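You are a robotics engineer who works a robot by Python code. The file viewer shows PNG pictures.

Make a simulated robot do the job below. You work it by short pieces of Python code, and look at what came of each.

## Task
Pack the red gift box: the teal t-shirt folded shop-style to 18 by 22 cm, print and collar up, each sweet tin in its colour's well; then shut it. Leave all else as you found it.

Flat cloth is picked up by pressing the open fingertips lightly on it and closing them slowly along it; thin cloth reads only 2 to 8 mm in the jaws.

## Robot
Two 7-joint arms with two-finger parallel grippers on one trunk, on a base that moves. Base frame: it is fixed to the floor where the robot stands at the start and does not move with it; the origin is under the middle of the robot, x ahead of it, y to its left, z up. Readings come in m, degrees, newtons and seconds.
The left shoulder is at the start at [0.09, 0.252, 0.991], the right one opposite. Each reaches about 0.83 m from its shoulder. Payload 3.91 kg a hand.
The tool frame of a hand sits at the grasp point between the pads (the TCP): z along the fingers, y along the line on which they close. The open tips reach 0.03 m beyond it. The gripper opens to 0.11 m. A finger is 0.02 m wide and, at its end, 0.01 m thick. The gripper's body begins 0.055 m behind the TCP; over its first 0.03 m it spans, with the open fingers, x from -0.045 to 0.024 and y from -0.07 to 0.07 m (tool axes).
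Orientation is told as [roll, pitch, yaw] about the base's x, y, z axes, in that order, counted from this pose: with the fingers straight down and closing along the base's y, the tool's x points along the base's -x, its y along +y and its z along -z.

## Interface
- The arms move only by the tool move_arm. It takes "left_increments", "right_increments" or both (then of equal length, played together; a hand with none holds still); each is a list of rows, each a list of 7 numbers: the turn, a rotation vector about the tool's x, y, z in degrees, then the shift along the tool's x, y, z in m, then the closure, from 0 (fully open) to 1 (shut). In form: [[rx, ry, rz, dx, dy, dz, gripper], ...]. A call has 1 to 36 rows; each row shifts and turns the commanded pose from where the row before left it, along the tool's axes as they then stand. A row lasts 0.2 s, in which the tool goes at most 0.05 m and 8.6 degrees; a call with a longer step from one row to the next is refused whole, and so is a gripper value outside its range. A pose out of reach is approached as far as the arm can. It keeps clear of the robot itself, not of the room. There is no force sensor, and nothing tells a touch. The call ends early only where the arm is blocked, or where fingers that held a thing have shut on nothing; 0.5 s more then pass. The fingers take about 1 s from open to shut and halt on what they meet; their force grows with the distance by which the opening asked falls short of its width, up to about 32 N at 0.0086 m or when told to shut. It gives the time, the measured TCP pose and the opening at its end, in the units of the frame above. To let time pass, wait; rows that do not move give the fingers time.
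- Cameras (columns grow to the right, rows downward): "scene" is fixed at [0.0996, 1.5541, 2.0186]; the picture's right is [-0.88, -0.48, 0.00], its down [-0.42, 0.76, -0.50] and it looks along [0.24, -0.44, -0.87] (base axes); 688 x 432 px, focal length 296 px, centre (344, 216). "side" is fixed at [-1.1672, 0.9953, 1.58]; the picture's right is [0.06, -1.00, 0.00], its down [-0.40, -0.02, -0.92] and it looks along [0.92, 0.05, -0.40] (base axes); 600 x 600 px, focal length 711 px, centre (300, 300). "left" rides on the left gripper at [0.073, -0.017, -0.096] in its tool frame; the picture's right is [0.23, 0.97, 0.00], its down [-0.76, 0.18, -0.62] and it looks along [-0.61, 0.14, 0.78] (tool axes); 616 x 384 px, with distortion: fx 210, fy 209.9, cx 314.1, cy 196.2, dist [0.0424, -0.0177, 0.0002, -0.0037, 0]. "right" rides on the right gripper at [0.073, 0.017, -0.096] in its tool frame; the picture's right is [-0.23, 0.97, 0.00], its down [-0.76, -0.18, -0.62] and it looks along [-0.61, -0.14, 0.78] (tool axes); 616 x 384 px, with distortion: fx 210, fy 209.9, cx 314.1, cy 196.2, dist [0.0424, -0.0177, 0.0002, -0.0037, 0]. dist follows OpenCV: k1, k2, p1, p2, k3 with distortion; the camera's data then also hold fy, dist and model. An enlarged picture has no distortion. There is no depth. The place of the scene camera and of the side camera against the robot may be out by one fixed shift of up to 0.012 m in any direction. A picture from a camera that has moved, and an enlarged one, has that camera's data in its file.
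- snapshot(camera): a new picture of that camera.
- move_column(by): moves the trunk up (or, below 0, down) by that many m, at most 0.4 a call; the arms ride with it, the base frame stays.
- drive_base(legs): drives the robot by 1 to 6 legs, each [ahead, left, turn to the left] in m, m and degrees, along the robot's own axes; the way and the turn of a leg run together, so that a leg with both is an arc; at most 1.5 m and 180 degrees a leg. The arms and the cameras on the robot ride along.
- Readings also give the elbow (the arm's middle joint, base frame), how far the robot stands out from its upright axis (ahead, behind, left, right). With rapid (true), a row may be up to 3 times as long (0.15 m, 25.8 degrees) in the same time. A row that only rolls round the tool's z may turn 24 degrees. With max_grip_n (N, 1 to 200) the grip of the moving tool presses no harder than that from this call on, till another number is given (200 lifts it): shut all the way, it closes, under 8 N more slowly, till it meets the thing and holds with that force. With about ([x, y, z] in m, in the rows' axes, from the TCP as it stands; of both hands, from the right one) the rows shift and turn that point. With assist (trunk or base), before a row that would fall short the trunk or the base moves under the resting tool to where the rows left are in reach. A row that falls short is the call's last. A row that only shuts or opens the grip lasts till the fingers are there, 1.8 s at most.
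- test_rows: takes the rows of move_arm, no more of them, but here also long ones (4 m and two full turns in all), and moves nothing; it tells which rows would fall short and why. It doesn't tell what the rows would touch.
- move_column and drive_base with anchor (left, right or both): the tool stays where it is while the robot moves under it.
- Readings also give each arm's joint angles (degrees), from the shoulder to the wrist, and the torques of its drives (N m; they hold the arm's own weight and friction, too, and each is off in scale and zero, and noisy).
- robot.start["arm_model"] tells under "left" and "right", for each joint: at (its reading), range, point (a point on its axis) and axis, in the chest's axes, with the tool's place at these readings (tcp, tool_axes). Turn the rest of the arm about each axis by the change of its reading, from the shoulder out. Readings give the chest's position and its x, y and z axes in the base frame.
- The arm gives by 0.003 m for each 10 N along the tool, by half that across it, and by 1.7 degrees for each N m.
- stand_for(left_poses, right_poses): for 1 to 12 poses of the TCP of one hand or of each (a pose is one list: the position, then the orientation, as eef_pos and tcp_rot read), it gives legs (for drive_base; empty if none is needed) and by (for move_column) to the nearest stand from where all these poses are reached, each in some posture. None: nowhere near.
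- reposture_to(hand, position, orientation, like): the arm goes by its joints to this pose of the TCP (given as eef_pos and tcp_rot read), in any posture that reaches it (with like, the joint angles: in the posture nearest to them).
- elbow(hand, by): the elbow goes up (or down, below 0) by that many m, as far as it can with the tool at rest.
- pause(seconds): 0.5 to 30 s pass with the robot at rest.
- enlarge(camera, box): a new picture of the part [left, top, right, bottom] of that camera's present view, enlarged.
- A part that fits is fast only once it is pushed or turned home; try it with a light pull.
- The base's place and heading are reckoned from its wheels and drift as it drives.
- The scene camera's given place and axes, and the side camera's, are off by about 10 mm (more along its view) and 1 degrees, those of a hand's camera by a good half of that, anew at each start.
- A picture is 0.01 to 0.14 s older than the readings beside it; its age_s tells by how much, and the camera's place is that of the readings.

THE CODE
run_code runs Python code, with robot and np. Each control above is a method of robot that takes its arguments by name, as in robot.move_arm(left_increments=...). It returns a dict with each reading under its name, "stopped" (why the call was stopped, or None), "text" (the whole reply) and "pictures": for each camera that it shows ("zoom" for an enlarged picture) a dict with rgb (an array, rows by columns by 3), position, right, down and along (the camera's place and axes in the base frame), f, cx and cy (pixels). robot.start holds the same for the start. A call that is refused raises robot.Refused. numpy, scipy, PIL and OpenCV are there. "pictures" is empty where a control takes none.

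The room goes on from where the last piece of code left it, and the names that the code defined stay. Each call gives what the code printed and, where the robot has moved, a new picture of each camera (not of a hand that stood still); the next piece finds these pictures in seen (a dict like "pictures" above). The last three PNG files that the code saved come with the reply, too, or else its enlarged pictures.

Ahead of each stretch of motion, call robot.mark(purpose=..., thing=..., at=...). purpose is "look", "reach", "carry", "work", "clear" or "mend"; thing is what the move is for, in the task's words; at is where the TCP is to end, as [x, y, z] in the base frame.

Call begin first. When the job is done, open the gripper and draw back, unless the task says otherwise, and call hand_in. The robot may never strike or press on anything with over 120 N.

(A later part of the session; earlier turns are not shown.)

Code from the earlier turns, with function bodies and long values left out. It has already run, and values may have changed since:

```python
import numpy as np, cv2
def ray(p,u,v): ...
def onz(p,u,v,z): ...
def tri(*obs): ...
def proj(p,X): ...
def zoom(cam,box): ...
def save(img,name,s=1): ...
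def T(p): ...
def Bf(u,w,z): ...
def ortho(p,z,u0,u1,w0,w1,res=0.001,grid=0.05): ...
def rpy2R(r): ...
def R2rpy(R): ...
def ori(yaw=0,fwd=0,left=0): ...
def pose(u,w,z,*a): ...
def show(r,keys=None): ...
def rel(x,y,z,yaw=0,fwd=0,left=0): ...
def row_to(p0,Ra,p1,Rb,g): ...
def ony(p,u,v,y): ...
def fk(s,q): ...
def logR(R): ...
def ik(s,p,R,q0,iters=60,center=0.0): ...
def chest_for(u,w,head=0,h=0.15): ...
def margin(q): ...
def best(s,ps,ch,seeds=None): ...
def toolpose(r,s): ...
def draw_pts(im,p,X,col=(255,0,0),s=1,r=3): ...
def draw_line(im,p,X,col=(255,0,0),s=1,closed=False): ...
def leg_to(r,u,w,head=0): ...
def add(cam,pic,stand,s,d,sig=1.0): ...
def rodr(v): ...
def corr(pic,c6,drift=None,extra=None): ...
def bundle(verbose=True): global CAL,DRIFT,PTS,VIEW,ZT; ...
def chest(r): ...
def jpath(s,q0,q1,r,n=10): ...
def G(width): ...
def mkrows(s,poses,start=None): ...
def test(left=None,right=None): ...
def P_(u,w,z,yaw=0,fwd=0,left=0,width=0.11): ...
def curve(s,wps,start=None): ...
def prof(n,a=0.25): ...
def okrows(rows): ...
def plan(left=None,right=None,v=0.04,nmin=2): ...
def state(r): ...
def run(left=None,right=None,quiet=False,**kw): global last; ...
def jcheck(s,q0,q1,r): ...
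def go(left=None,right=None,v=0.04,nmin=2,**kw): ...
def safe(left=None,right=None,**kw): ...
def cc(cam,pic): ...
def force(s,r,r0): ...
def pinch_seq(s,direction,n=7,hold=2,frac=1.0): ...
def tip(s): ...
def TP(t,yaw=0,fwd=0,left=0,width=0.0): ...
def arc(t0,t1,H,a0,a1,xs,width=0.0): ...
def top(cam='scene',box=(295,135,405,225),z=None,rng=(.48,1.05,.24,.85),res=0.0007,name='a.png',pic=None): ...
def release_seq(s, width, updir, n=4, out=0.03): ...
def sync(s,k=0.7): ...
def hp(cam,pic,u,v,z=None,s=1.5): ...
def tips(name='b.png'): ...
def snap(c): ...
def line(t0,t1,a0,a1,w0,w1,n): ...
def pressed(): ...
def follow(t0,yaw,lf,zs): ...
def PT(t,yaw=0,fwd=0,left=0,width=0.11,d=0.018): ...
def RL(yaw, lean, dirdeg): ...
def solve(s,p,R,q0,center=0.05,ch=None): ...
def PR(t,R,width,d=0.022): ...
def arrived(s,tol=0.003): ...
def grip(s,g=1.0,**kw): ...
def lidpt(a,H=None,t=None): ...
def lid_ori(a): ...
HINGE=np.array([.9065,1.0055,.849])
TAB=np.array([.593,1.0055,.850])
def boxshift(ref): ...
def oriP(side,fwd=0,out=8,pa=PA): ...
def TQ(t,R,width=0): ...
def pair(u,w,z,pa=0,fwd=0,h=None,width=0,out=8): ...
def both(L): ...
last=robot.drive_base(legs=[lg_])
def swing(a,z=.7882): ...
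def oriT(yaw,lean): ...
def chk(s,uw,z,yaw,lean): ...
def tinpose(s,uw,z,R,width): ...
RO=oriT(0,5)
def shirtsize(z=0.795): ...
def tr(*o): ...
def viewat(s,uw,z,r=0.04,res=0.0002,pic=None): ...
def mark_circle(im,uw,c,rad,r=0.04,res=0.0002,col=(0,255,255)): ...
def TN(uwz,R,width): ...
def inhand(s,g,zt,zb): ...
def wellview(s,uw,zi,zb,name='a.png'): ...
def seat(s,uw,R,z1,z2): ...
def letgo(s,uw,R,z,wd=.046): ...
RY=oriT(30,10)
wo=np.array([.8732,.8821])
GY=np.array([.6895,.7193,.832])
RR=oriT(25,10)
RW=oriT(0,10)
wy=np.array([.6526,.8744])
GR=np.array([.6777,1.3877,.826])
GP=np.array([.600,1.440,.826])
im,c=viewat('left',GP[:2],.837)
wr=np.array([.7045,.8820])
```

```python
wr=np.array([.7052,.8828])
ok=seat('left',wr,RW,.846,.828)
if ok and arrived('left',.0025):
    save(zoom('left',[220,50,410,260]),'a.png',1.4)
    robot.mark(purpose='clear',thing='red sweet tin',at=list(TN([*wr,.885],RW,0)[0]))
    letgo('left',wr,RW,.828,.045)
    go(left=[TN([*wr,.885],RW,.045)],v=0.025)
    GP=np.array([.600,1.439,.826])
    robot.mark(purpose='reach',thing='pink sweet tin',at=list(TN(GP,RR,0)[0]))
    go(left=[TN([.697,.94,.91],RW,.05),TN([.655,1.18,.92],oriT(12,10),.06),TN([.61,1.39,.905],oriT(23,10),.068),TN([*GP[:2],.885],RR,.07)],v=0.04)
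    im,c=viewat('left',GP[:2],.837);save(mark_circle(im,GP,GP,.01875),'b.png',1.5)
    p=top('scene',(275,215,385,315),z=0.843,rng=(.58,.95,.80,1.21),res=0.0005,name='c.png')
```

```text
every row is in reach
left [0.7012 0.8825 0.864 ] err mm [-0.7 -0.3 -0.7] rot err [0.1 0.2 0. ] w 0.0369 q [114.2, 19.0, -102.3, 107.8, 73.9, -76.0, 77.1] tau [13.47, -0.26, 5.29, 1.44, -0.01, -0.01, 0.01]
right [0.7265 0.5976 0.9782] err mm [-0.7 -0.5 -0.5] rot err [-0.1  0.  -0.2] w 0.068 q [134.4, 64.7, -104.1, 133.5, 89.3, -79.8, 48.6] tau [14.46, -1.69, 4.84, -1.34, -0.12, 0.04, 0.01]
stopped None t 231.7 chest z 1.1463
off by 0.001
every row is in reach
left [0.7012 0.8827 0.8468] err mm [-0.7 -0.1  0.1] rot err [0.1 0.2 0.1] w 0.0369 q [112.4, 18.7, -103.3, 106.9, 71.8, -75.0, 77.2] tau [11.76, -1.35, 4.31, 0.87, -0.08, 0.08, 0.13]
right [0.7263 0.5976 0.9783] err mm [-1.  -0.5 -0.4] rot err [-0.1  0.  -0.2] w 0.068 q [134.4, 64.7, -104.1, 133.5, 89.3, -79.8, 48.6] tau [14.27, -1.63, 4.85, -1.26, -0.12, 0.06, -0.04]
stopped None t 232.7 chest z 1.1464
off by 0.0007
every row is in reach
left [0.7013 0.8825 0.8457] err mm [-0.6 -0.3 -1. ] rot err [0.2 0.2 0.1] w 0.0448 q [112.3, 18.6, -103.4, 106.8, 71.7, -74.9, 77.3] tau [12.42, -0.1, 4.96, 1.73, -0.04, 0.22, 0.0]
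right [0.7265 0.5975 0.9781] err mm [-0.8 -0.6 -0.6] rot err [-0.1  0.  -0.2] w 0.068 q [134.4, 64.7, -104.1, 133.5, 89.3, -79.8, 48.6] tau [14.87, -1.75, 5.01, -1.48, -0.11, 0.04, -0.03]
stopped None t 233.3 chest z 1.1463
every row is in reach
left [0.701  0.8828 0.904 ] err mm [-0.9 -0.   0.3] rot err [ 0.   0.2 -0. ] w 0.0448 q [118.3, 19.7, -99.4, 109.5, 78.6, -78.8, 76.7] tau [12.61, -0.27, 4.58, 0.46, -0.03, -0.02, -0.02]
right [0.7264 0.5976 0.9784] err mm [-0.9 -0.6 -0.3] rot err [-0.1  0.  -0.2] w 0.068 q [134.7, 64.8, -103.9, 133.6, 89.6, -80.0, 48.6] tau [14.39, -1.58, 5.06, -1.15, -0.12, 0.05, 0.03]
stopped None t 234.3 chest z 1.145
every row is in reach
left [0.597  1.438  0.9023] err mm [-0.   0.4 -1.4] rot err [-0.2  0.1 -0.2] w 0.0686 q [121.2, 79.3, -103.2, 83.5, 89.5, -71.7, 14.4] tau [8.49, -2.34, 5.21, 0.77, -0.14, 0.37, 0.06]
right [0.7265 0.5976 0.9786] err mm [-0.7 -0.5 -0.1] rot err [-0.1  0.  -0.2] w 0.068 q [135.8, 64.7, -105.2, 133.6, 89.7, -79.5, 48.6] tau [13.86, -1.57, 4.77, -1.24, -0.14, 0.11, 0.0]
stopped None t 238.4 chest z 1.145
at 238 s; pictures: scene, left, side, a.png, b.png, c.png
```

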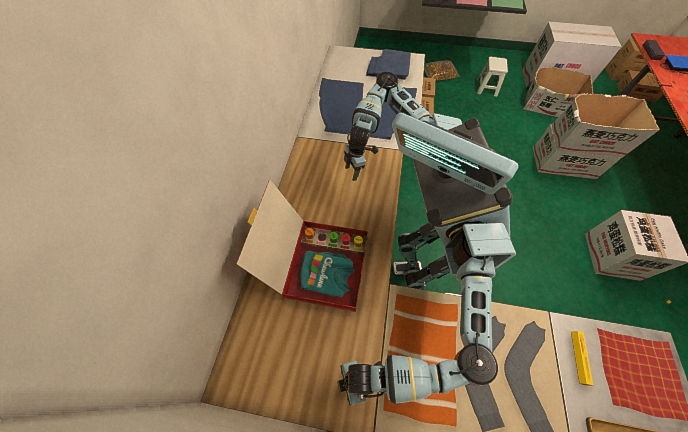

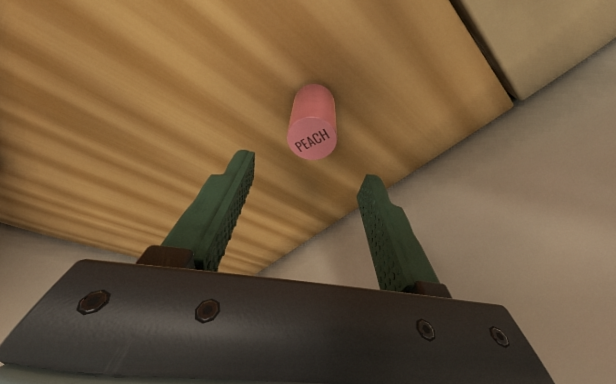

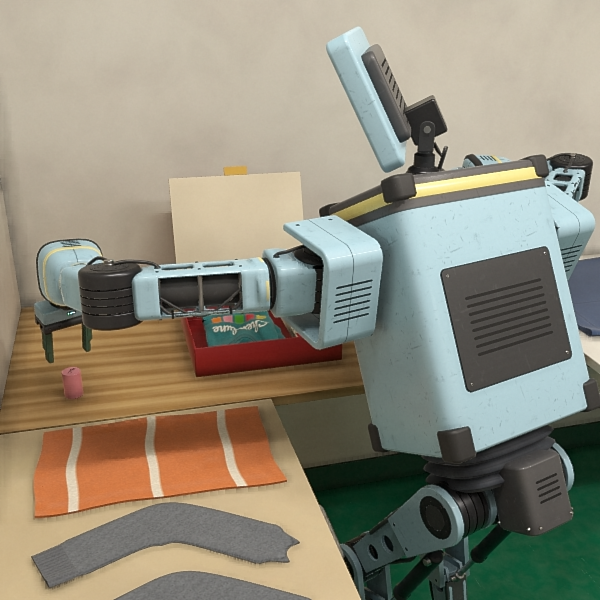

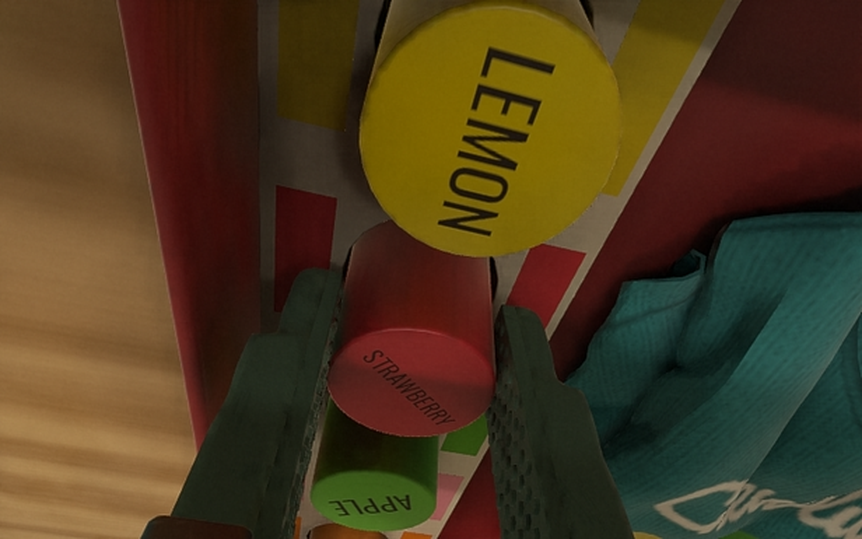

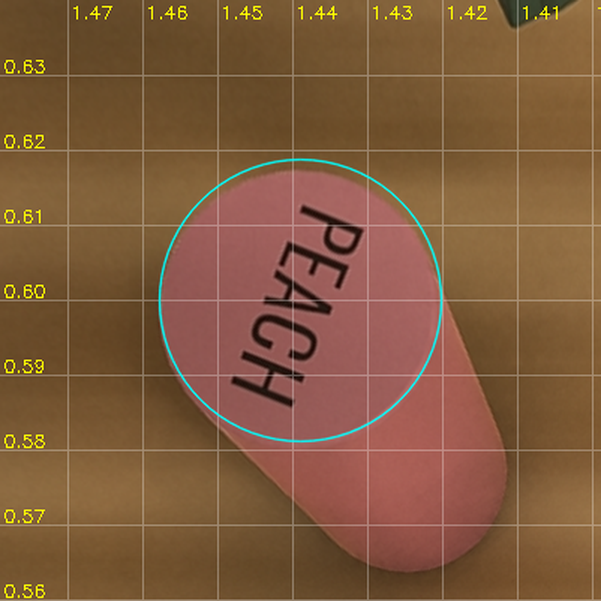

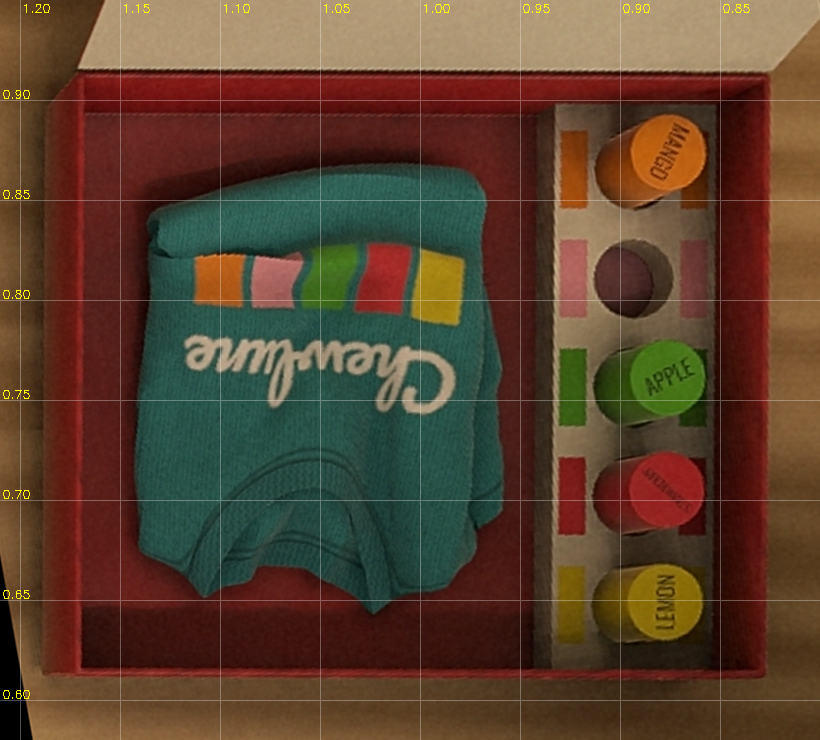

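```python
GP=np.array([.5992,1.4392,.826])
go(left=[TN(GP+[0,0,.03],RR,.066),TN(GP,RR,.06)],v=0.018)
assert arrived('left')
grip('left',1.0,max_grip_n=12)
assert .034<last['left_gripper_width']<.04
wp=np.array([.8172,.8825])
robot.mark(purpose='carry',thing='pink sweet tin',at=list(TN([*wp,.828],RW,0)[0]))
go(left=[TN(GP+[0,0,.05],RR,0),TN([.625,1.38,.922],oriT(22,10),0),TN([.72,1.14,.93],oriT(10,10),0),TN([.803,.92,.925],RW,0),TN([*wp,.90],RW,0),TN([*wp,.866],RW,0)],v=0.04)
wellview('left',wp,.804,.866-.044)
```

```text
every row is in reach
left [0.5963 1.438  0.843 ] err mm [ 0.   0.2 -1.7] rot err [ 0.1  0.4 -0.2] w 0.0616 q [113.6, 77.3, -104.6, 81.1, 89.4, -62.9, 14.6] tau [8.84, -0.47, 4.91, -0.09, 0.13, 0.41, -0.08]
right [0.7265 0.5975 0.9782] err mm [-0.8 -0.6 -0.5] rot err [-0.1  0.  -0.2] w 0.068 q [135.8, 64.7, -105.2, 133.6, 89.7, -79.4, 48.6] tau [14.42, -1.85, 5.29, -1.47, -0.14, 0.06, -0.01]
stopped None t 239.9 chest z 1.145
off by 0.0017
left [0.596  1.4379 0.8439] err mm [-0.2  0.1 -0.8] rot err [-0.   0.3 -0.2] w 0.0369 q [113.6, 77.4, -104.5, 81.1, 89.4, -63.0, 14.6] tau [8.39, 0.88, 4.54, 0.85, 0.07, 0.32, -0.02]
right [0.7265 0.5975 0.9782] err mm [-0.8 -0.6 -0.5] rot err [-0.1  0.  -0.2] w 0.068 q [135.8, 64.7, -105.2, 133.6, 89.7, -79.4, 48.6] tau [14.57, -2.01, 4.92, -1.4, -0.08, 0.07, -0.02]
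stopped None t 242.2 chest z 1.145
every row is in reach
left [0.8127 0.8822 0.8833] err mm [-1.2 -0.3 -1.4] rot err [-0.2  0.  -0.1] w 0.0369 q [115.2, 9.9, -99.4, 80.3, 81.7, -74.5, 57.5] tau [15.35, -0.79, 4.94, 0.38, -0.01, 0.1, 0.0]
right [0.7265 0.5975 0.9782] err mm [-0.8 -0.6 -0.5] rot err [-0.1  0.  -0.2] w 0.068 q [135.6, 64.6, -105.3, 133.5, 89.6, -79.3, 48.6] tau [14.68, -1.97, 5.05, -1.46, -0.12, 0.06, 0.0]
stopped None t 247.8 chest z 1.1458
at 248 s; pictures: scene, left, side, a.png
```

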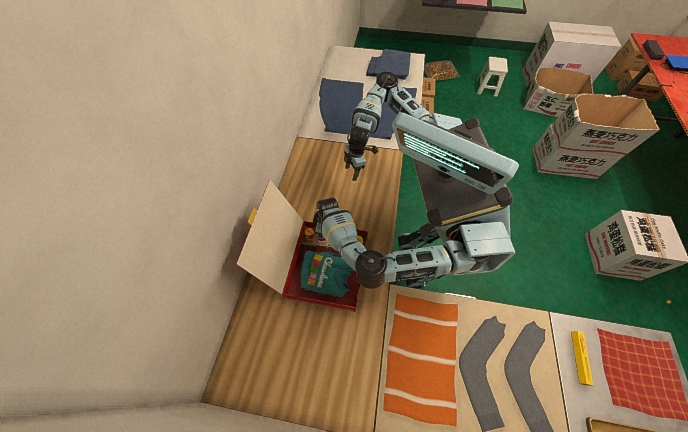

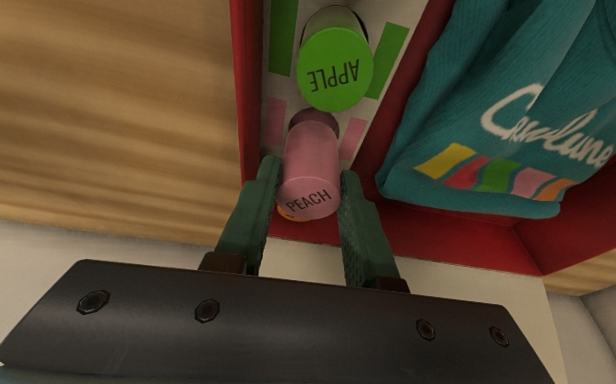

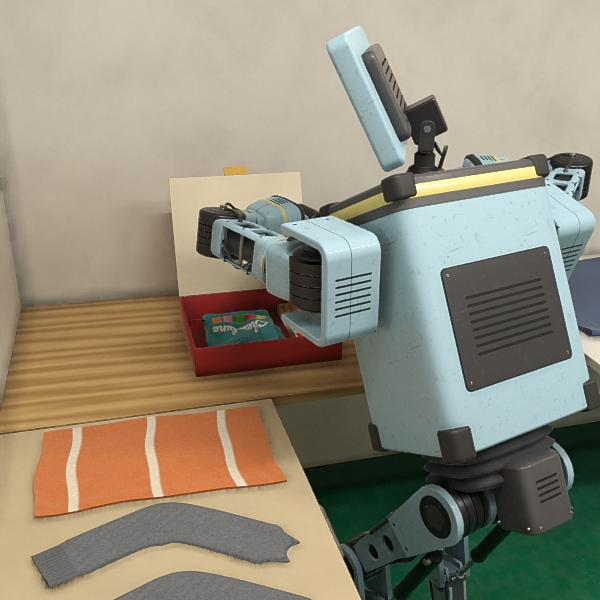

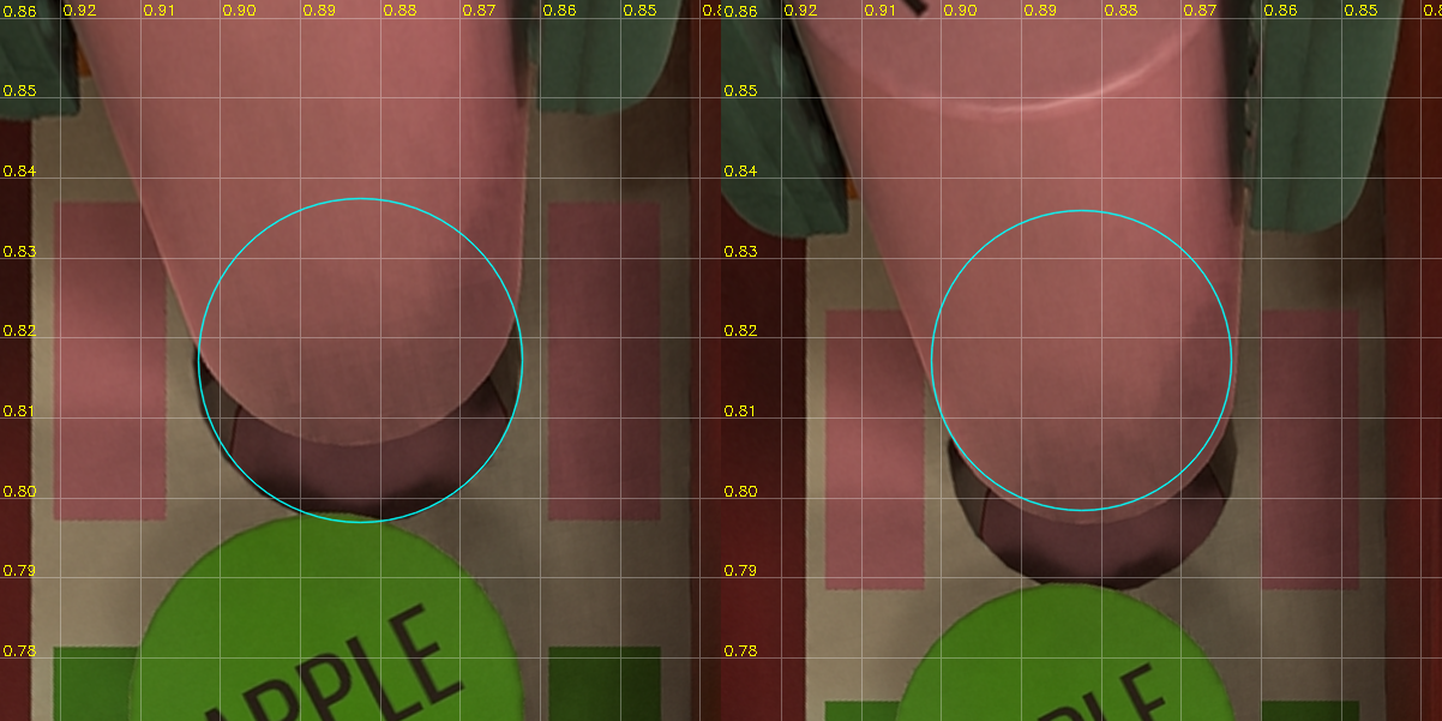

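```python
wp=np.array([.8182,.8833])
ok=seat('left',wp,RW,.846,.829)
if ok and arrived('left',.0025):
    robot.mark(purpose='clear',thing='pink sweet tin',at=list(TN([*wp,.885],RW,0)[0]))
    letgo('left',wp,RW,.829,.045)
    go(left=[TN([*wp,.885],RW,.045)],v=0.025)
print(HINGE,TAB,lidpt(108),lidpt(108.5))
ps=zoom('scene',[235,195,275,235]);pd=zoom('side',[210,155,260,195]);save(ps,'a.png');save(pd,'b.png')
save(snap('left'),'c.png',1.5)
```

```text
every row is in reach
left [0.8141 0.8827 0.8641] err mm [-0.8 -0.6 -0.6] rot err [-0.2  0.2 -0. ] w 0.0369 q [114.1, 9.3, -101.2, 79.0, 81.3, -72.4, 57.3] tau [15.37, -1.12, 4.47, 0.43, 0.04, 0.08, -0.04]
right [0.7265 0.5975 0.9782] err mm [-0.8 -0.6 -0.5] rot err [-0.1  0.  -0.2] w 0.068 q [135.7, 64.6, -105.3, 133.5, 89.6, -79.4, 48.6] tau [15.27, -1.79, 5.04, -1.34, -0.1, 0.0, -0.03]
stopped None t 249.1 chest z 1.1454
off by 0.0011
every row is in reach
left [0.8143 0.8829 0.8471] err mm [-0.6 -0.4 -0.6] rot err [-0.2  0.2 -0. ] w 0.0369 q [112.4, 9.0, -101.8, 78.0, 79.9, -71.2, 57.1] tau [14.47, -1.33, 4.42, 0.7, -0.06, 0.19, -0.02]
right [0.7264 0.5976 0.9783] err mm [-0.9 -0.6 -0.4] rot err [-0.1  0.  -0.2] w 0.068 q [135.7, 64.6, -105.3, 133.6, 89.6, -79.4, 48.6] tau [14.25, -2.01, 5.03, -1.42, -0.16, 0.06, 0.01]
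stopped None t 250.1 chest z 1.1455
off by 0.0009
every row is in reach
left [0.8143 0.8829 0.847 ] err mm [-0.6 -0.4 -0.7] rot err [-0.1  0.2 -0. ] w 0.0448 q [112.4, 9.0, -101.8, 78.0, 79.9, -71.2, 57.1] tau [14.92, -0.47, 4.79, 0.84, -0.03, 0.15, -0.01]
right [0.7265 0.5975 0.9782] err mm [-0.8 -0.6 -0.5] rot err [-0.1  0.  -0.2] w 0.068 q [135.7, 64.6, -105.3, 133.6, 89.6, -79.4, 48.6] tau [14.76, -1.95, 4.76, -1.38, -0.12, 0.07, 0.0]
stopped None t 250.7 chest z 1.1454
every row is in reach
left [0.814  0.8832 0.9031] err mm [-0.9 -0.1 -0.6] rot err [-0.2  0.2 -0. ] w 0.0448 q [117.7, 10.1, -99.2, 80.6, 84.1, -75.5, 57.0] tau [14.73, -0.27, 4.95, 0.35, 0.01, 0.11, -0.05]
right [0.7265 0.5974 0.9782] err mm [-0.8 -0.7 -0.5] rot err [-0.1  0.  -0.2] w 0.068 q [135.8, 64.6, -105.2, 133.6, 89.7, -79.5, 48.6] tau [15.1, -1.64, 5.01, -1.31, -0.11, 0.04, 0.02]
stopped None t 251.7 chest z 1.1448
[0.9065 1.0055 0.849 ] [0.593  1.0055 0.85  ] [1.0043 1.0055 1.1468] [1.0069 1.0055 1.146 ]
at 252 s; pictures: scene, left, side, a.png, b.png, c.png
```

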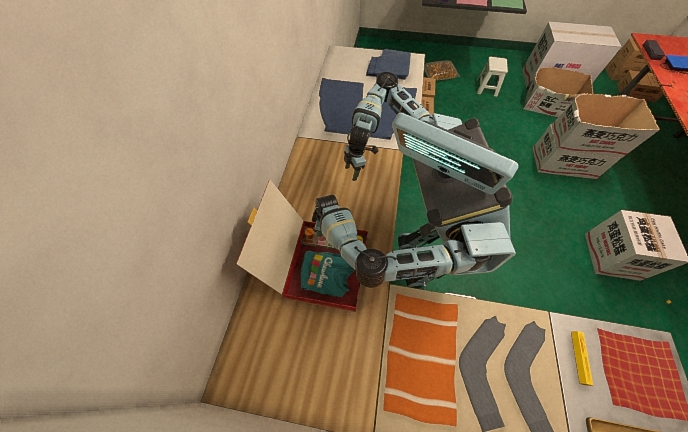

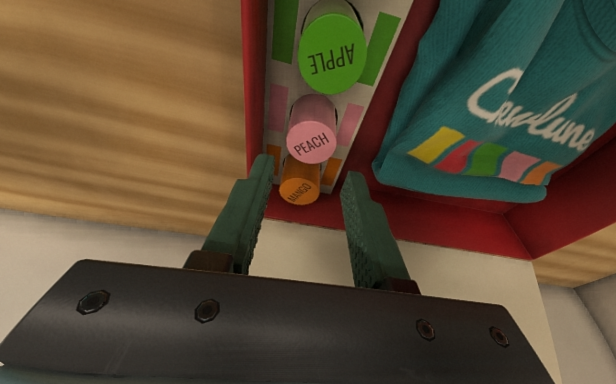

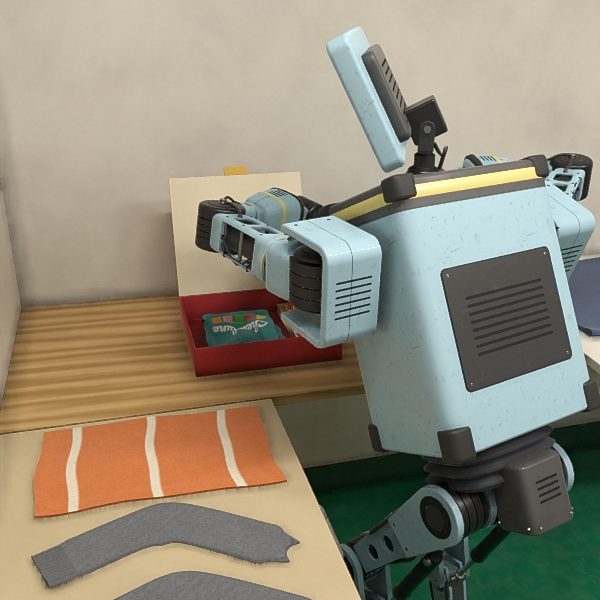

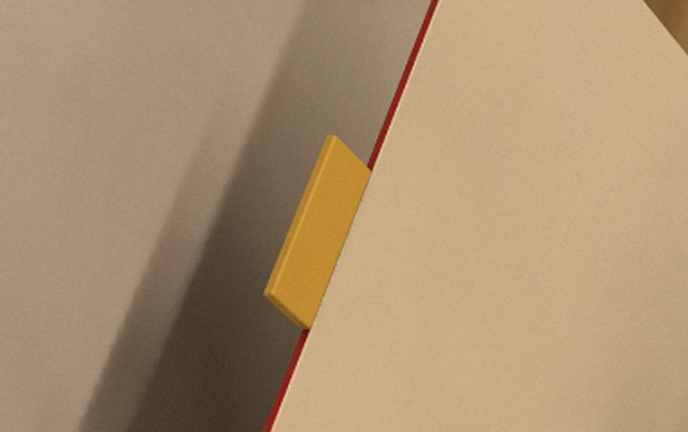

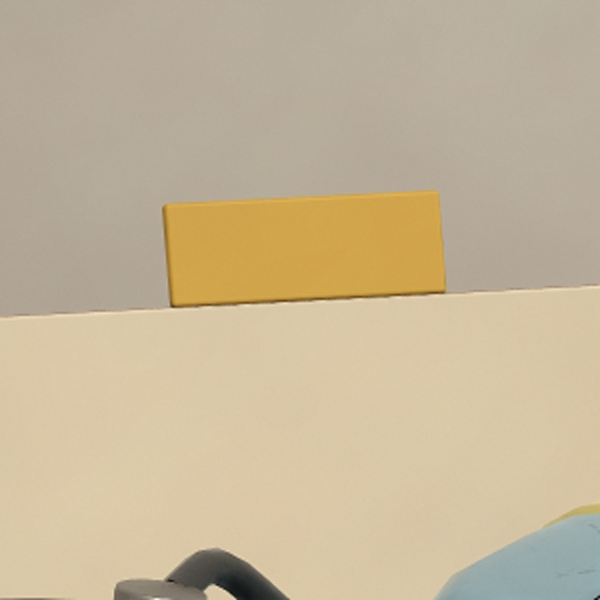

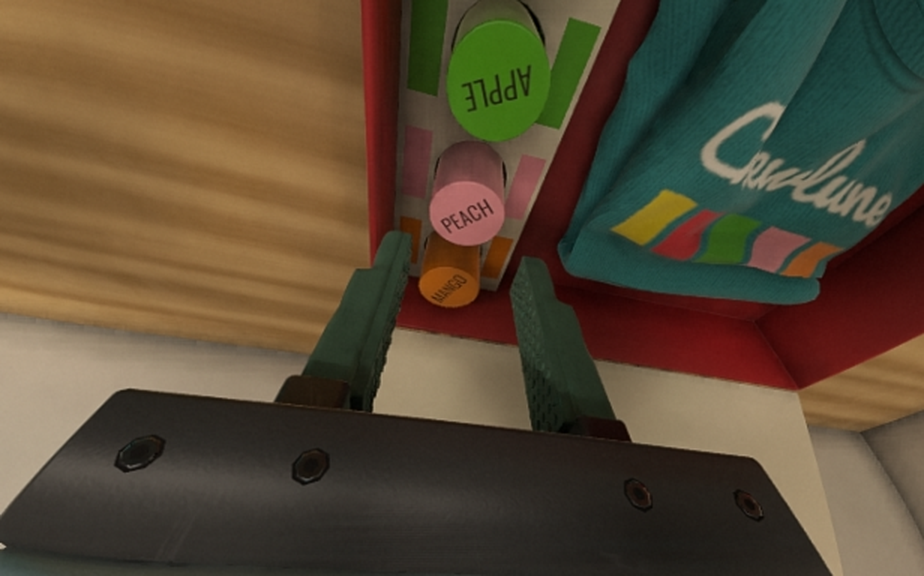

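```python
S_,D_=cc('scene',ps),cc('side',pd)
for a,b in(((270,293),(165,206)),((334,137),(439,192)),((308,329),(173,306)),((372,171),(445,292))):
    X,e=tri((S_,*a),(D_,*b));print(T(X),np.round(e,4))
pl=snap('left');c=cc('left',pl)
save(ortho(c,.8505,.80,.96,.80,1.21,.0004,.01),'a.png')
for a in(108,95,80,60,40,20,10,0):
    p,R,_=PR(lidpt(a),lid_ori(a),.06);q,e,el,wr=solve('left',p,R,last['left_joint angles']);print(a,lidpt(a),np.round(q),round(e,4),el.round(2))
```

```text
[1.0103 1.0317 1.1602] [0. 0.]
[1.0097 0.9726 1.1601] [0.0004 0.0004]
[1.0036 1.032  1.14  ] [0.0002 0.0002]
[1.0025 0.9726 1.1402] [0.0001 0.0001]
108 [1.0043 1.0055 1.1468] [131.  13. -89.  57.  73. -58.  35.] 0.0 [0.57 1.13 1.22]
95 [0.9348 1.0055 1.1612] [136.  22. -89.  74.  76. -69.  42.] 0.0 [0.54 1.17 1.24]
80 [0.853  1.0055 1.1579] [139.  30. -88.  91.  82. -78.  49.] 0.0 [0.51 1.21 1.25]
60 [0.7506 1.0055 1.121 ] [140.  39. -87. 110.  89. -84.  58.] 0.0 [0.47 1.25 1.25]
40 [0.667  1.0055 1.0513] [137.  45. -90. 126.  92. -86.  66.] 0.0 [0.45 1.27 1.22]
20 [0.6122 1.0055 0.9572] [129.  48. -97. 134.  88. -83.  72.] 0.0 [0.44 1.28 1.18]
10 [0.5979 1.0055 0.9044] [ 124.   48. -102.  135.   80.  -80.   74.] 0.0 [0.45 1.29 1.16]
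0 [0.593  1.0055 0.85  ] [ 118.   47. -107.  135.   71.  -76.   76.] 0.0 [0.45 1.28 1.13]
at 252 s; pictures: a.png
```

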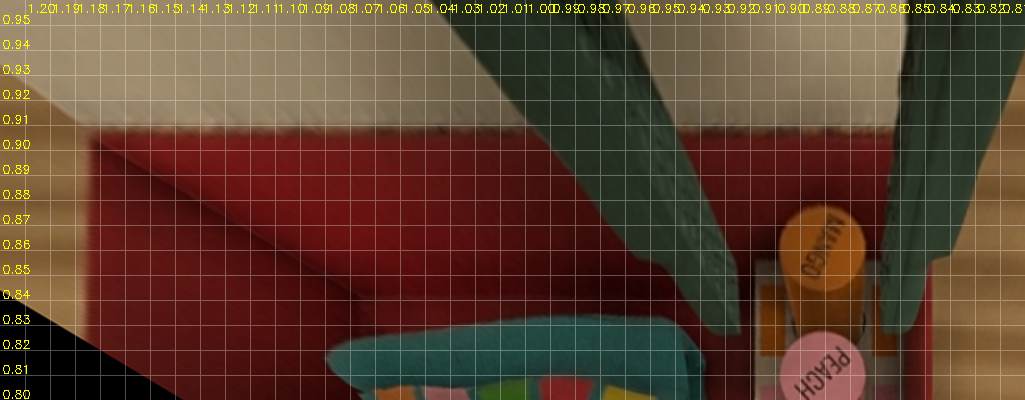

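```python
TAB2=TAB+[-.002,0,0]
g108=lidpt(108,t=TAB2);R108=lid_ori(108);zt=T(R108[:,2])
robot.mark(purpose='reach',thing='red gift box lid tab',at=list(PR(g108,R108,.08)[0]))
go(left=[PR([.825,.915,.98],ori(0,17),.055),PR([.865,.975,1.105],ori(0,33),.07),PR([.92,1.0055,1.178],ori(0,46),.082),PR(g108-.04*zt,R108,.085)],v=0.04)
pl=zoom('left',[200,60,420,240]);save(pl,'a.png',1.5)
p=top('scene',(275,215,385,315),z=0.81,rng=(.58,.95,.80,1.21),res=0.0005,name='b.png')
save(zoom('side',[170,110,320,260]),'c.png')
```

```text
every row is in reach
left [0.9577 1.0059 1.1874] err mm [ 0.1  0.4 -1.3] rot err [ 0.   0.  -0.1] w 0.0839 q [134.4, 17.7, -88.4, 66.0, 73.0, -62.4, 39.2] tau [15.65, -0.08, 4.55, -0.66, -0.21, 0.73, -0.08]
right [0.7265 0.5976 0.9782] err mm [-0.7 -0.5 -0.5] rot err [-0.1  0.  -0.2] w 0.068 q [135.9, 64.7, -105.1, 133.6, 89.8, -79.5, 48.6] tau [14.28, -1.84, 4.65, -1.56, -0.12, 0.03, 0.02]
stopped None t 255.1 chest z 1.1445
at 255 s; pictures: scene, left, side, a.png, b.png, c.png
```

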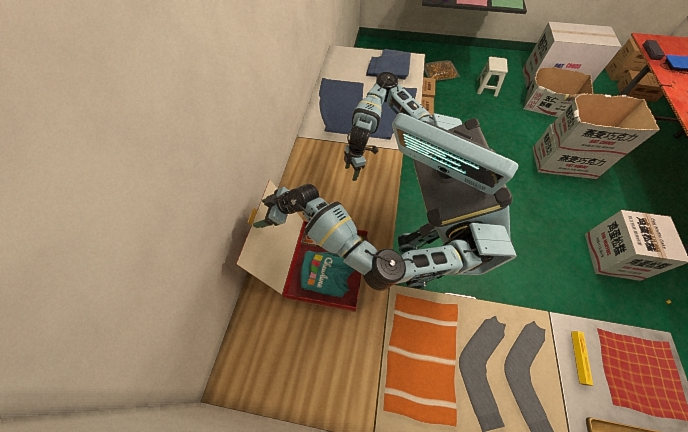

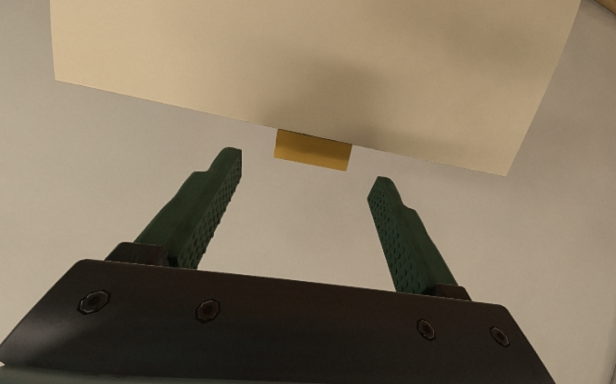

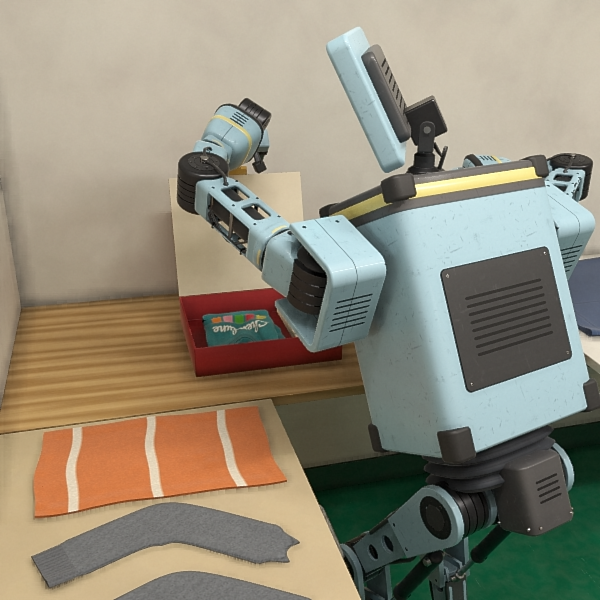

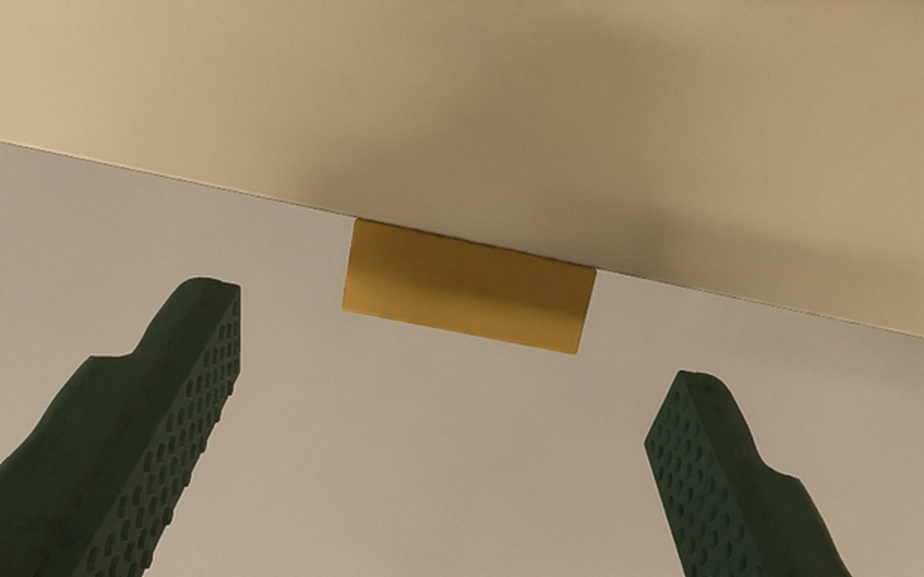

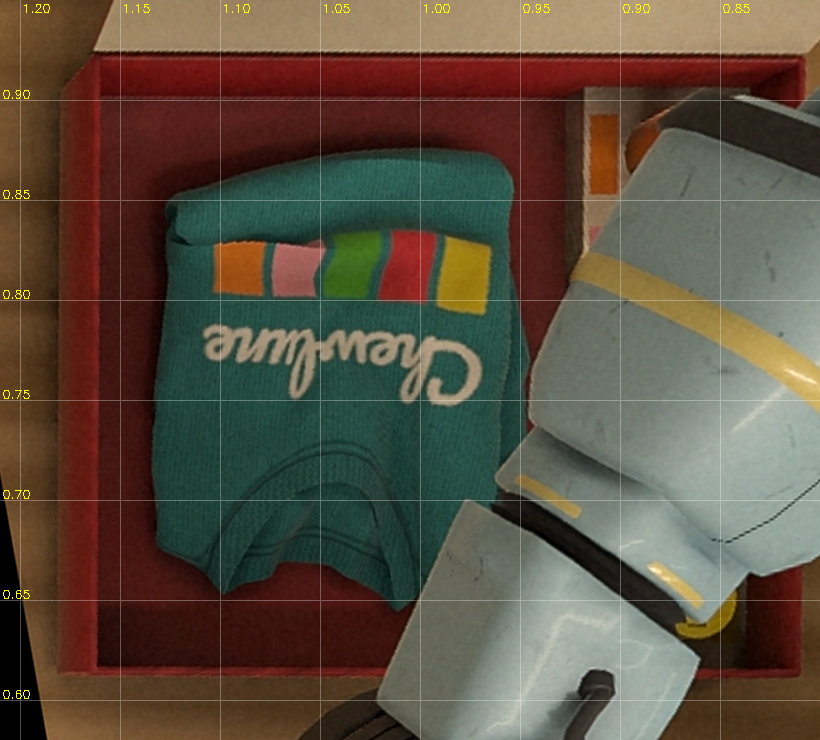

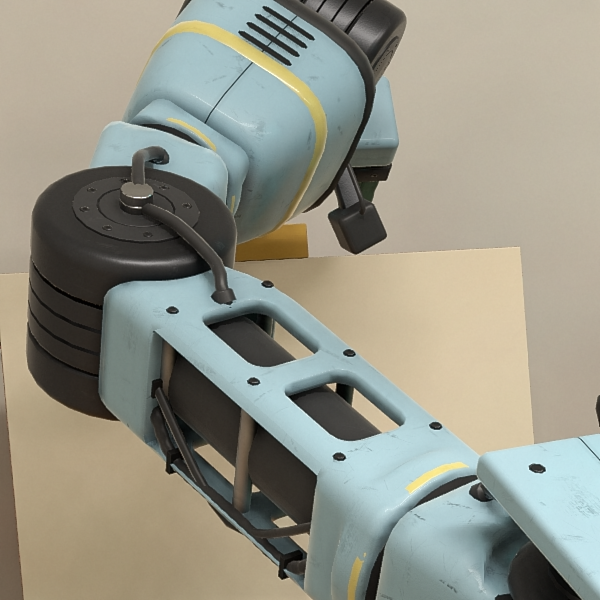

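```python
c=cc('left',pl)
def pairdepth(c,a,b,wd):
    o,d1=ray(c,a[0]/1.5,a[1]/1.5);_,d2=ray(c,b[0]/1.5,b[1]/1.5);o=T(o);d1=T(d1);d2=T(d2)
    d1=d1/d1[0];d2=d2/d2[0];s=wd/abs(d1[1]-d2[1]);return o+s*d1,o+s*d2
print(pairdepth(c,(342,311),(577,355),.060));print(pairdepth(c,(355,218),(597,268),.060))
f=cc('left',snap('left'));print(pairdepth(f,(55*1.5,80*1.5),(506*1.5,176*1.5),.343))
print(g108)
```

```text
(array([1.0139, 0.979 , 1.1557]), array([1.0139, 1.039 , 1.1552]))
(array([1.0076, 0.9787, 1.1346]), array([1.0076, 1.0387, 1.1341]))
(array([1.006 , 0.8375, 1.1353]), array([1.006 , 1.1805, 1.1338]))
[1.0049 1.0055 1.1487]
at 255 s; pictures: none, as the robot has not moved
```

```python
H3=np.array([.909,1.0088,.849]);T3=np.array([.909-.3149,1.0088,.850])
g=lidpt(109,H3,T3);R109=lid_ori(108);print(g)
go(left=[PR(g-.018*zt,R109,.082),PR(g,R109,.078)],v=0.012)
assert arrived('left')
grip('left',1.0,max_grip_n=10)
save(zoom('left',[200,60,420,240]),'a.png',1.5)
```

```text
[1.0125 1.0088 1.1464]
every row is in reach
left [0.996  1.0087 1.1591] err mm [ 0.3 -0.1 -1.5] rot err [-0.   0.2 -0. ] w 0.0779 q [130.6, 11.6, -87.8, 53.3, 73.2, -58.4, 32.5] tau [16.84, 0.37, 3.63, 0.36, -0.29, 0.99, 0.06]
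right [0.7266 0.5976 0.9782] err mm [-0.7 -0.5 -0.5] rot err [-0.1  0.  -0.2] w 0.068 q [135.9, 64.7, -105.1, 133.6, 89.8, -79.5, 48.6] tau [14.48, -1.94, 4.84, -1.47, -0.12, 0.05, -0.06]
stopped None t 256.5 chest z 1.1444
off by 0.0015
left [0.9958 1.0086 1.1592] err mm [ 0.2 -0.2 -1.4] rot err [ 0.   0.2 -0.1] w 0.0599 q [130.6, 11.7, -87.8, 53.4, 73.1, -58.3, 32.5] tau [17.24, -0.04, 3.91, 0.37, -0.18, 0.99, 0.03]
right [0.7265 0.5975 0.9782] err mm [-0.8 -0.6 -0.5] rot err [-0.1  0.  -0.2] w 0.068 q [135.9, 64.7, -105.1, 133.6, 89.8, -79.5, 48.6] tau [14.6, -1.82, 4.86, -1.17, -0.11, 0.04, -0.02]
stopped None t 258.4 chest z 1.1444
at 258 s; pictures: scene, left, side, a.png
```

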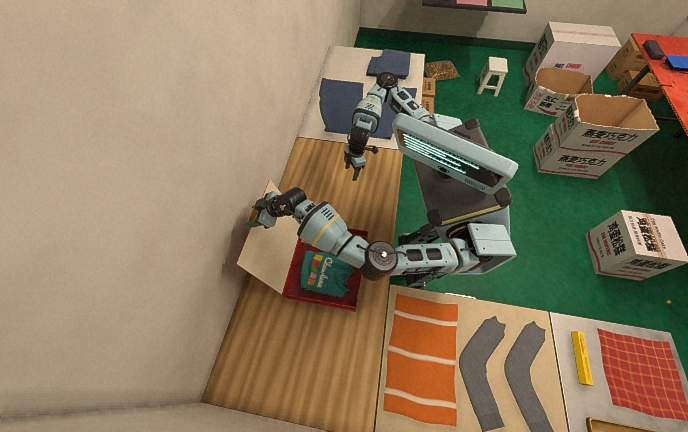

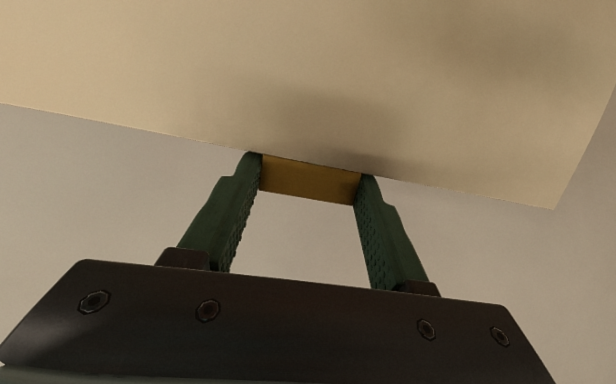

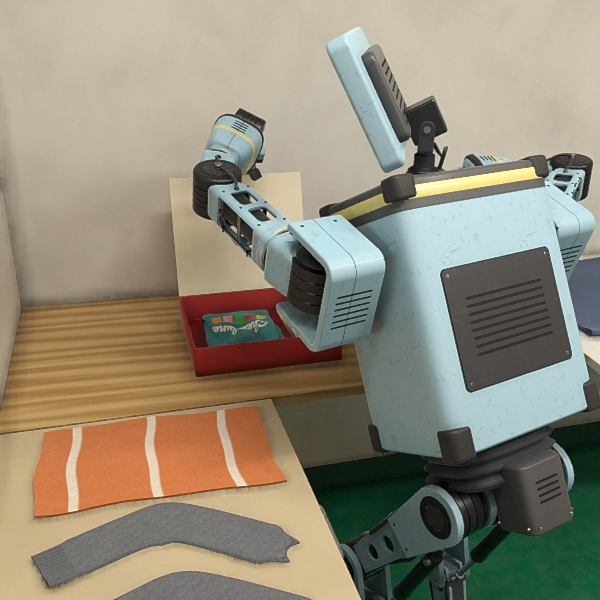

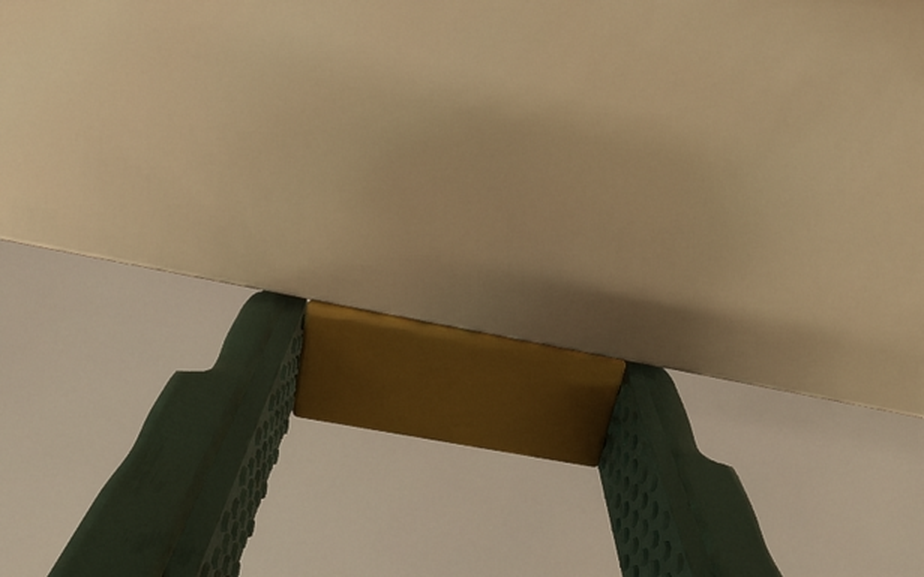

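```python
def lp(a):
    k=(109-a)/109;return lidpt(a,H3,T3)+k*np.array([-.001,-.0015,0])
robot.mark(purpose='work',thing='red gift box lid',at=list(PR(lp(0),lid_ori(0),0)[0]))
angs=109-(109-4)*prof(30)
safe(left=[PR(lp(a),lid_ori(min(a,108)),0) for a in angs])
save(zoom('left',[150,40,470,260]),'a.png',1.5)
save(zoom('side',[170,260,360,400]),'b.png',1.3)
```

```text
every row is in reach
left [0.5907 1.0074 0.893 ] err mm [-0.2 -0.  -0.7] rot err [ 0.6 -0.1  0.1] w 0.0598 q [118.0, 48.0, -103.4, 135.5, 73.6, -79.0, 74.6] tau [9.73, -0.41, 3.8, 2.02, 0.26, 0.12, -0.14]
right [0.727  0.5977 0.9782] err mm [-0.3 -0.4 -0.5] rot err [-0.1  0.  -0.2] w 0.068 q [135.7, 64.6, -105.3, 133.5, 89.6, -79.4, 48.6] tau [14.69, -1.79, 5.02, -1.54, -0.1, 0.02, -0.04]
stopped None t 264.7 chest z 1.1455
at 265 s; pictures: scene, left, side, a.png, b.png
```

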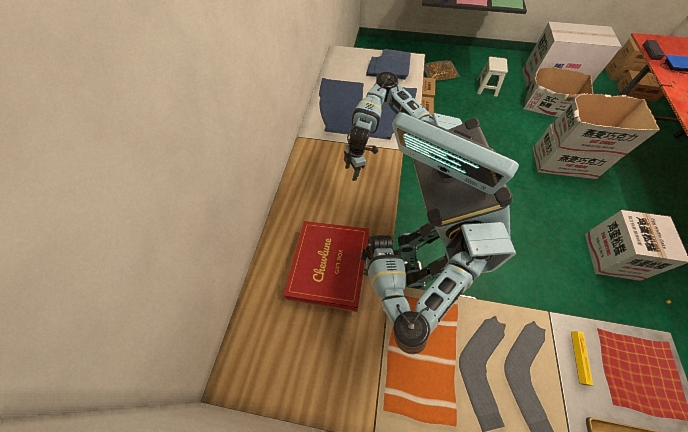

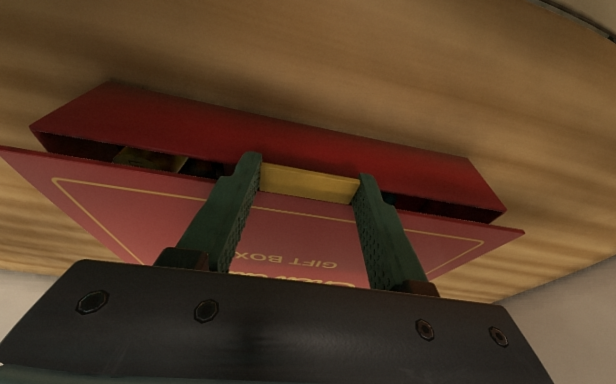

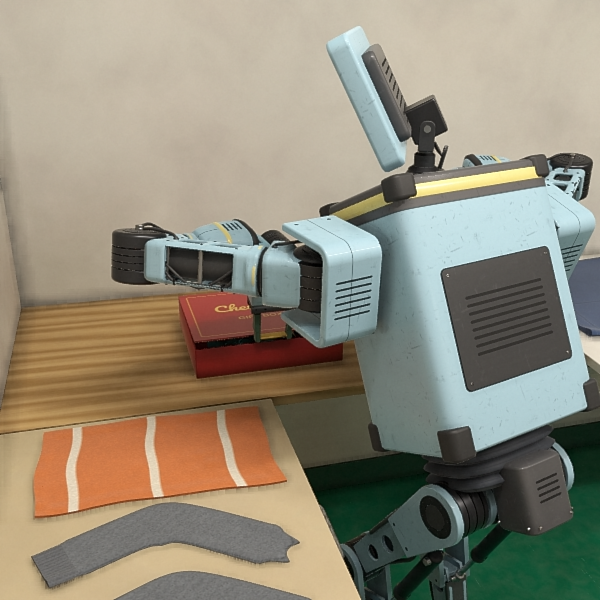

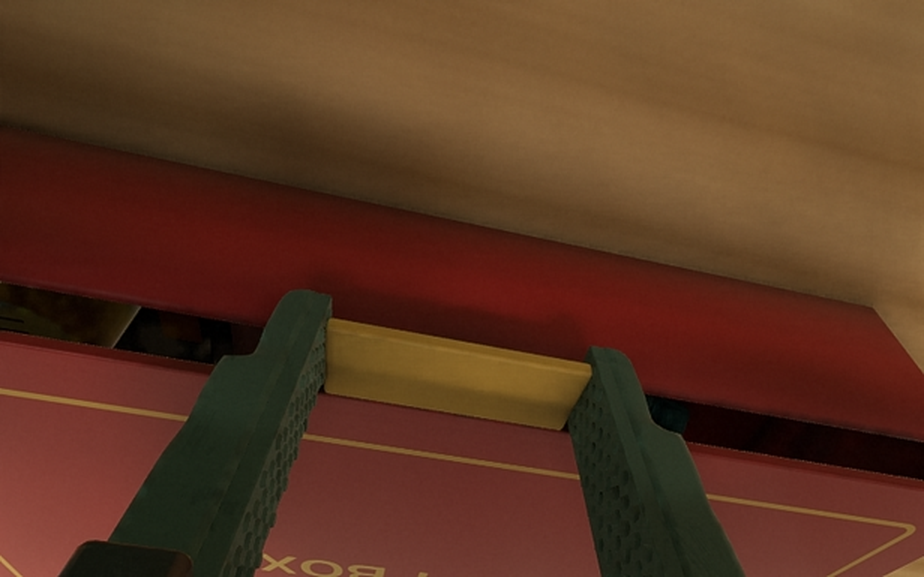

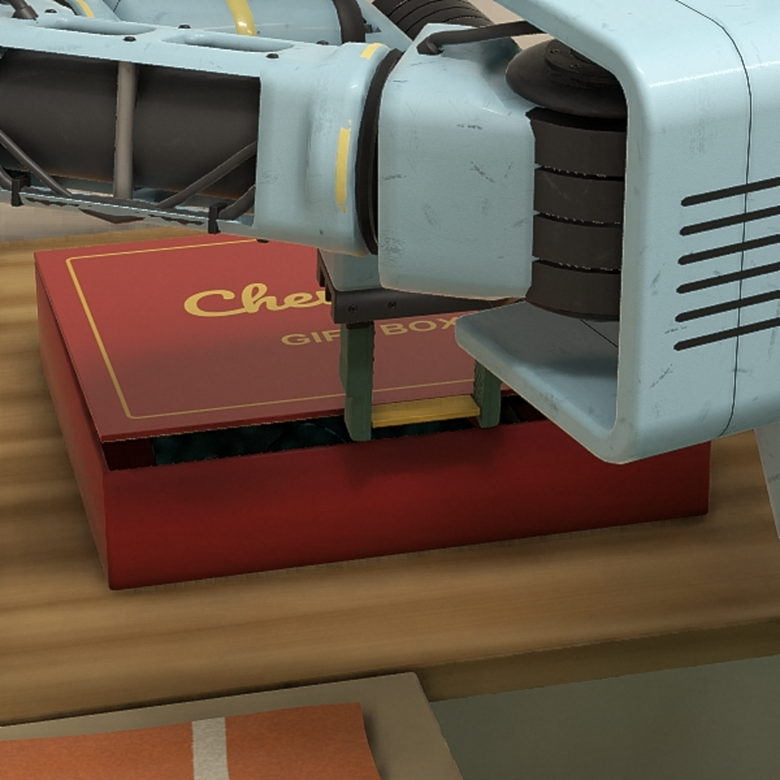

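```python
go(left=[PR(lp(0.3),lid_ori(0),0)],v=0.007)
save(zoom('left',[20,60,540,280]),'a.png',1.8)
save(zoom('side',[170,260,360,400]),'b.png',1.3)
```

```text
every row is in reach
left [0.59   1.0076 0.8746] err mm [-0.1  0.3  1.2] rot err [ 0.6 -0.2  0.1] w 0.0598 q [116.7, 47.6, -105.6, 134.9, 70.5, -77.3, 75.3] tau [7.91, -0.28, 2.56, 2.47, 0.37, 0.49, -0.2]
right [0.7268 0.5978 0.9784] err mm [-0.5 -0.3 -0.3] rot err [-0.1  0.  -0.2] w 0.068 q [135.8, 64.6, -105.2, 133.5, 89.8, -79.5, 48.6] tau [14.06, -1.67, 4.76, -1.43, -0.11, 0.09, 0.01]
stopped None t 266.0 chest z 1.1447
at 266 s; pictures: scene, left, side, a.png, b.png
```

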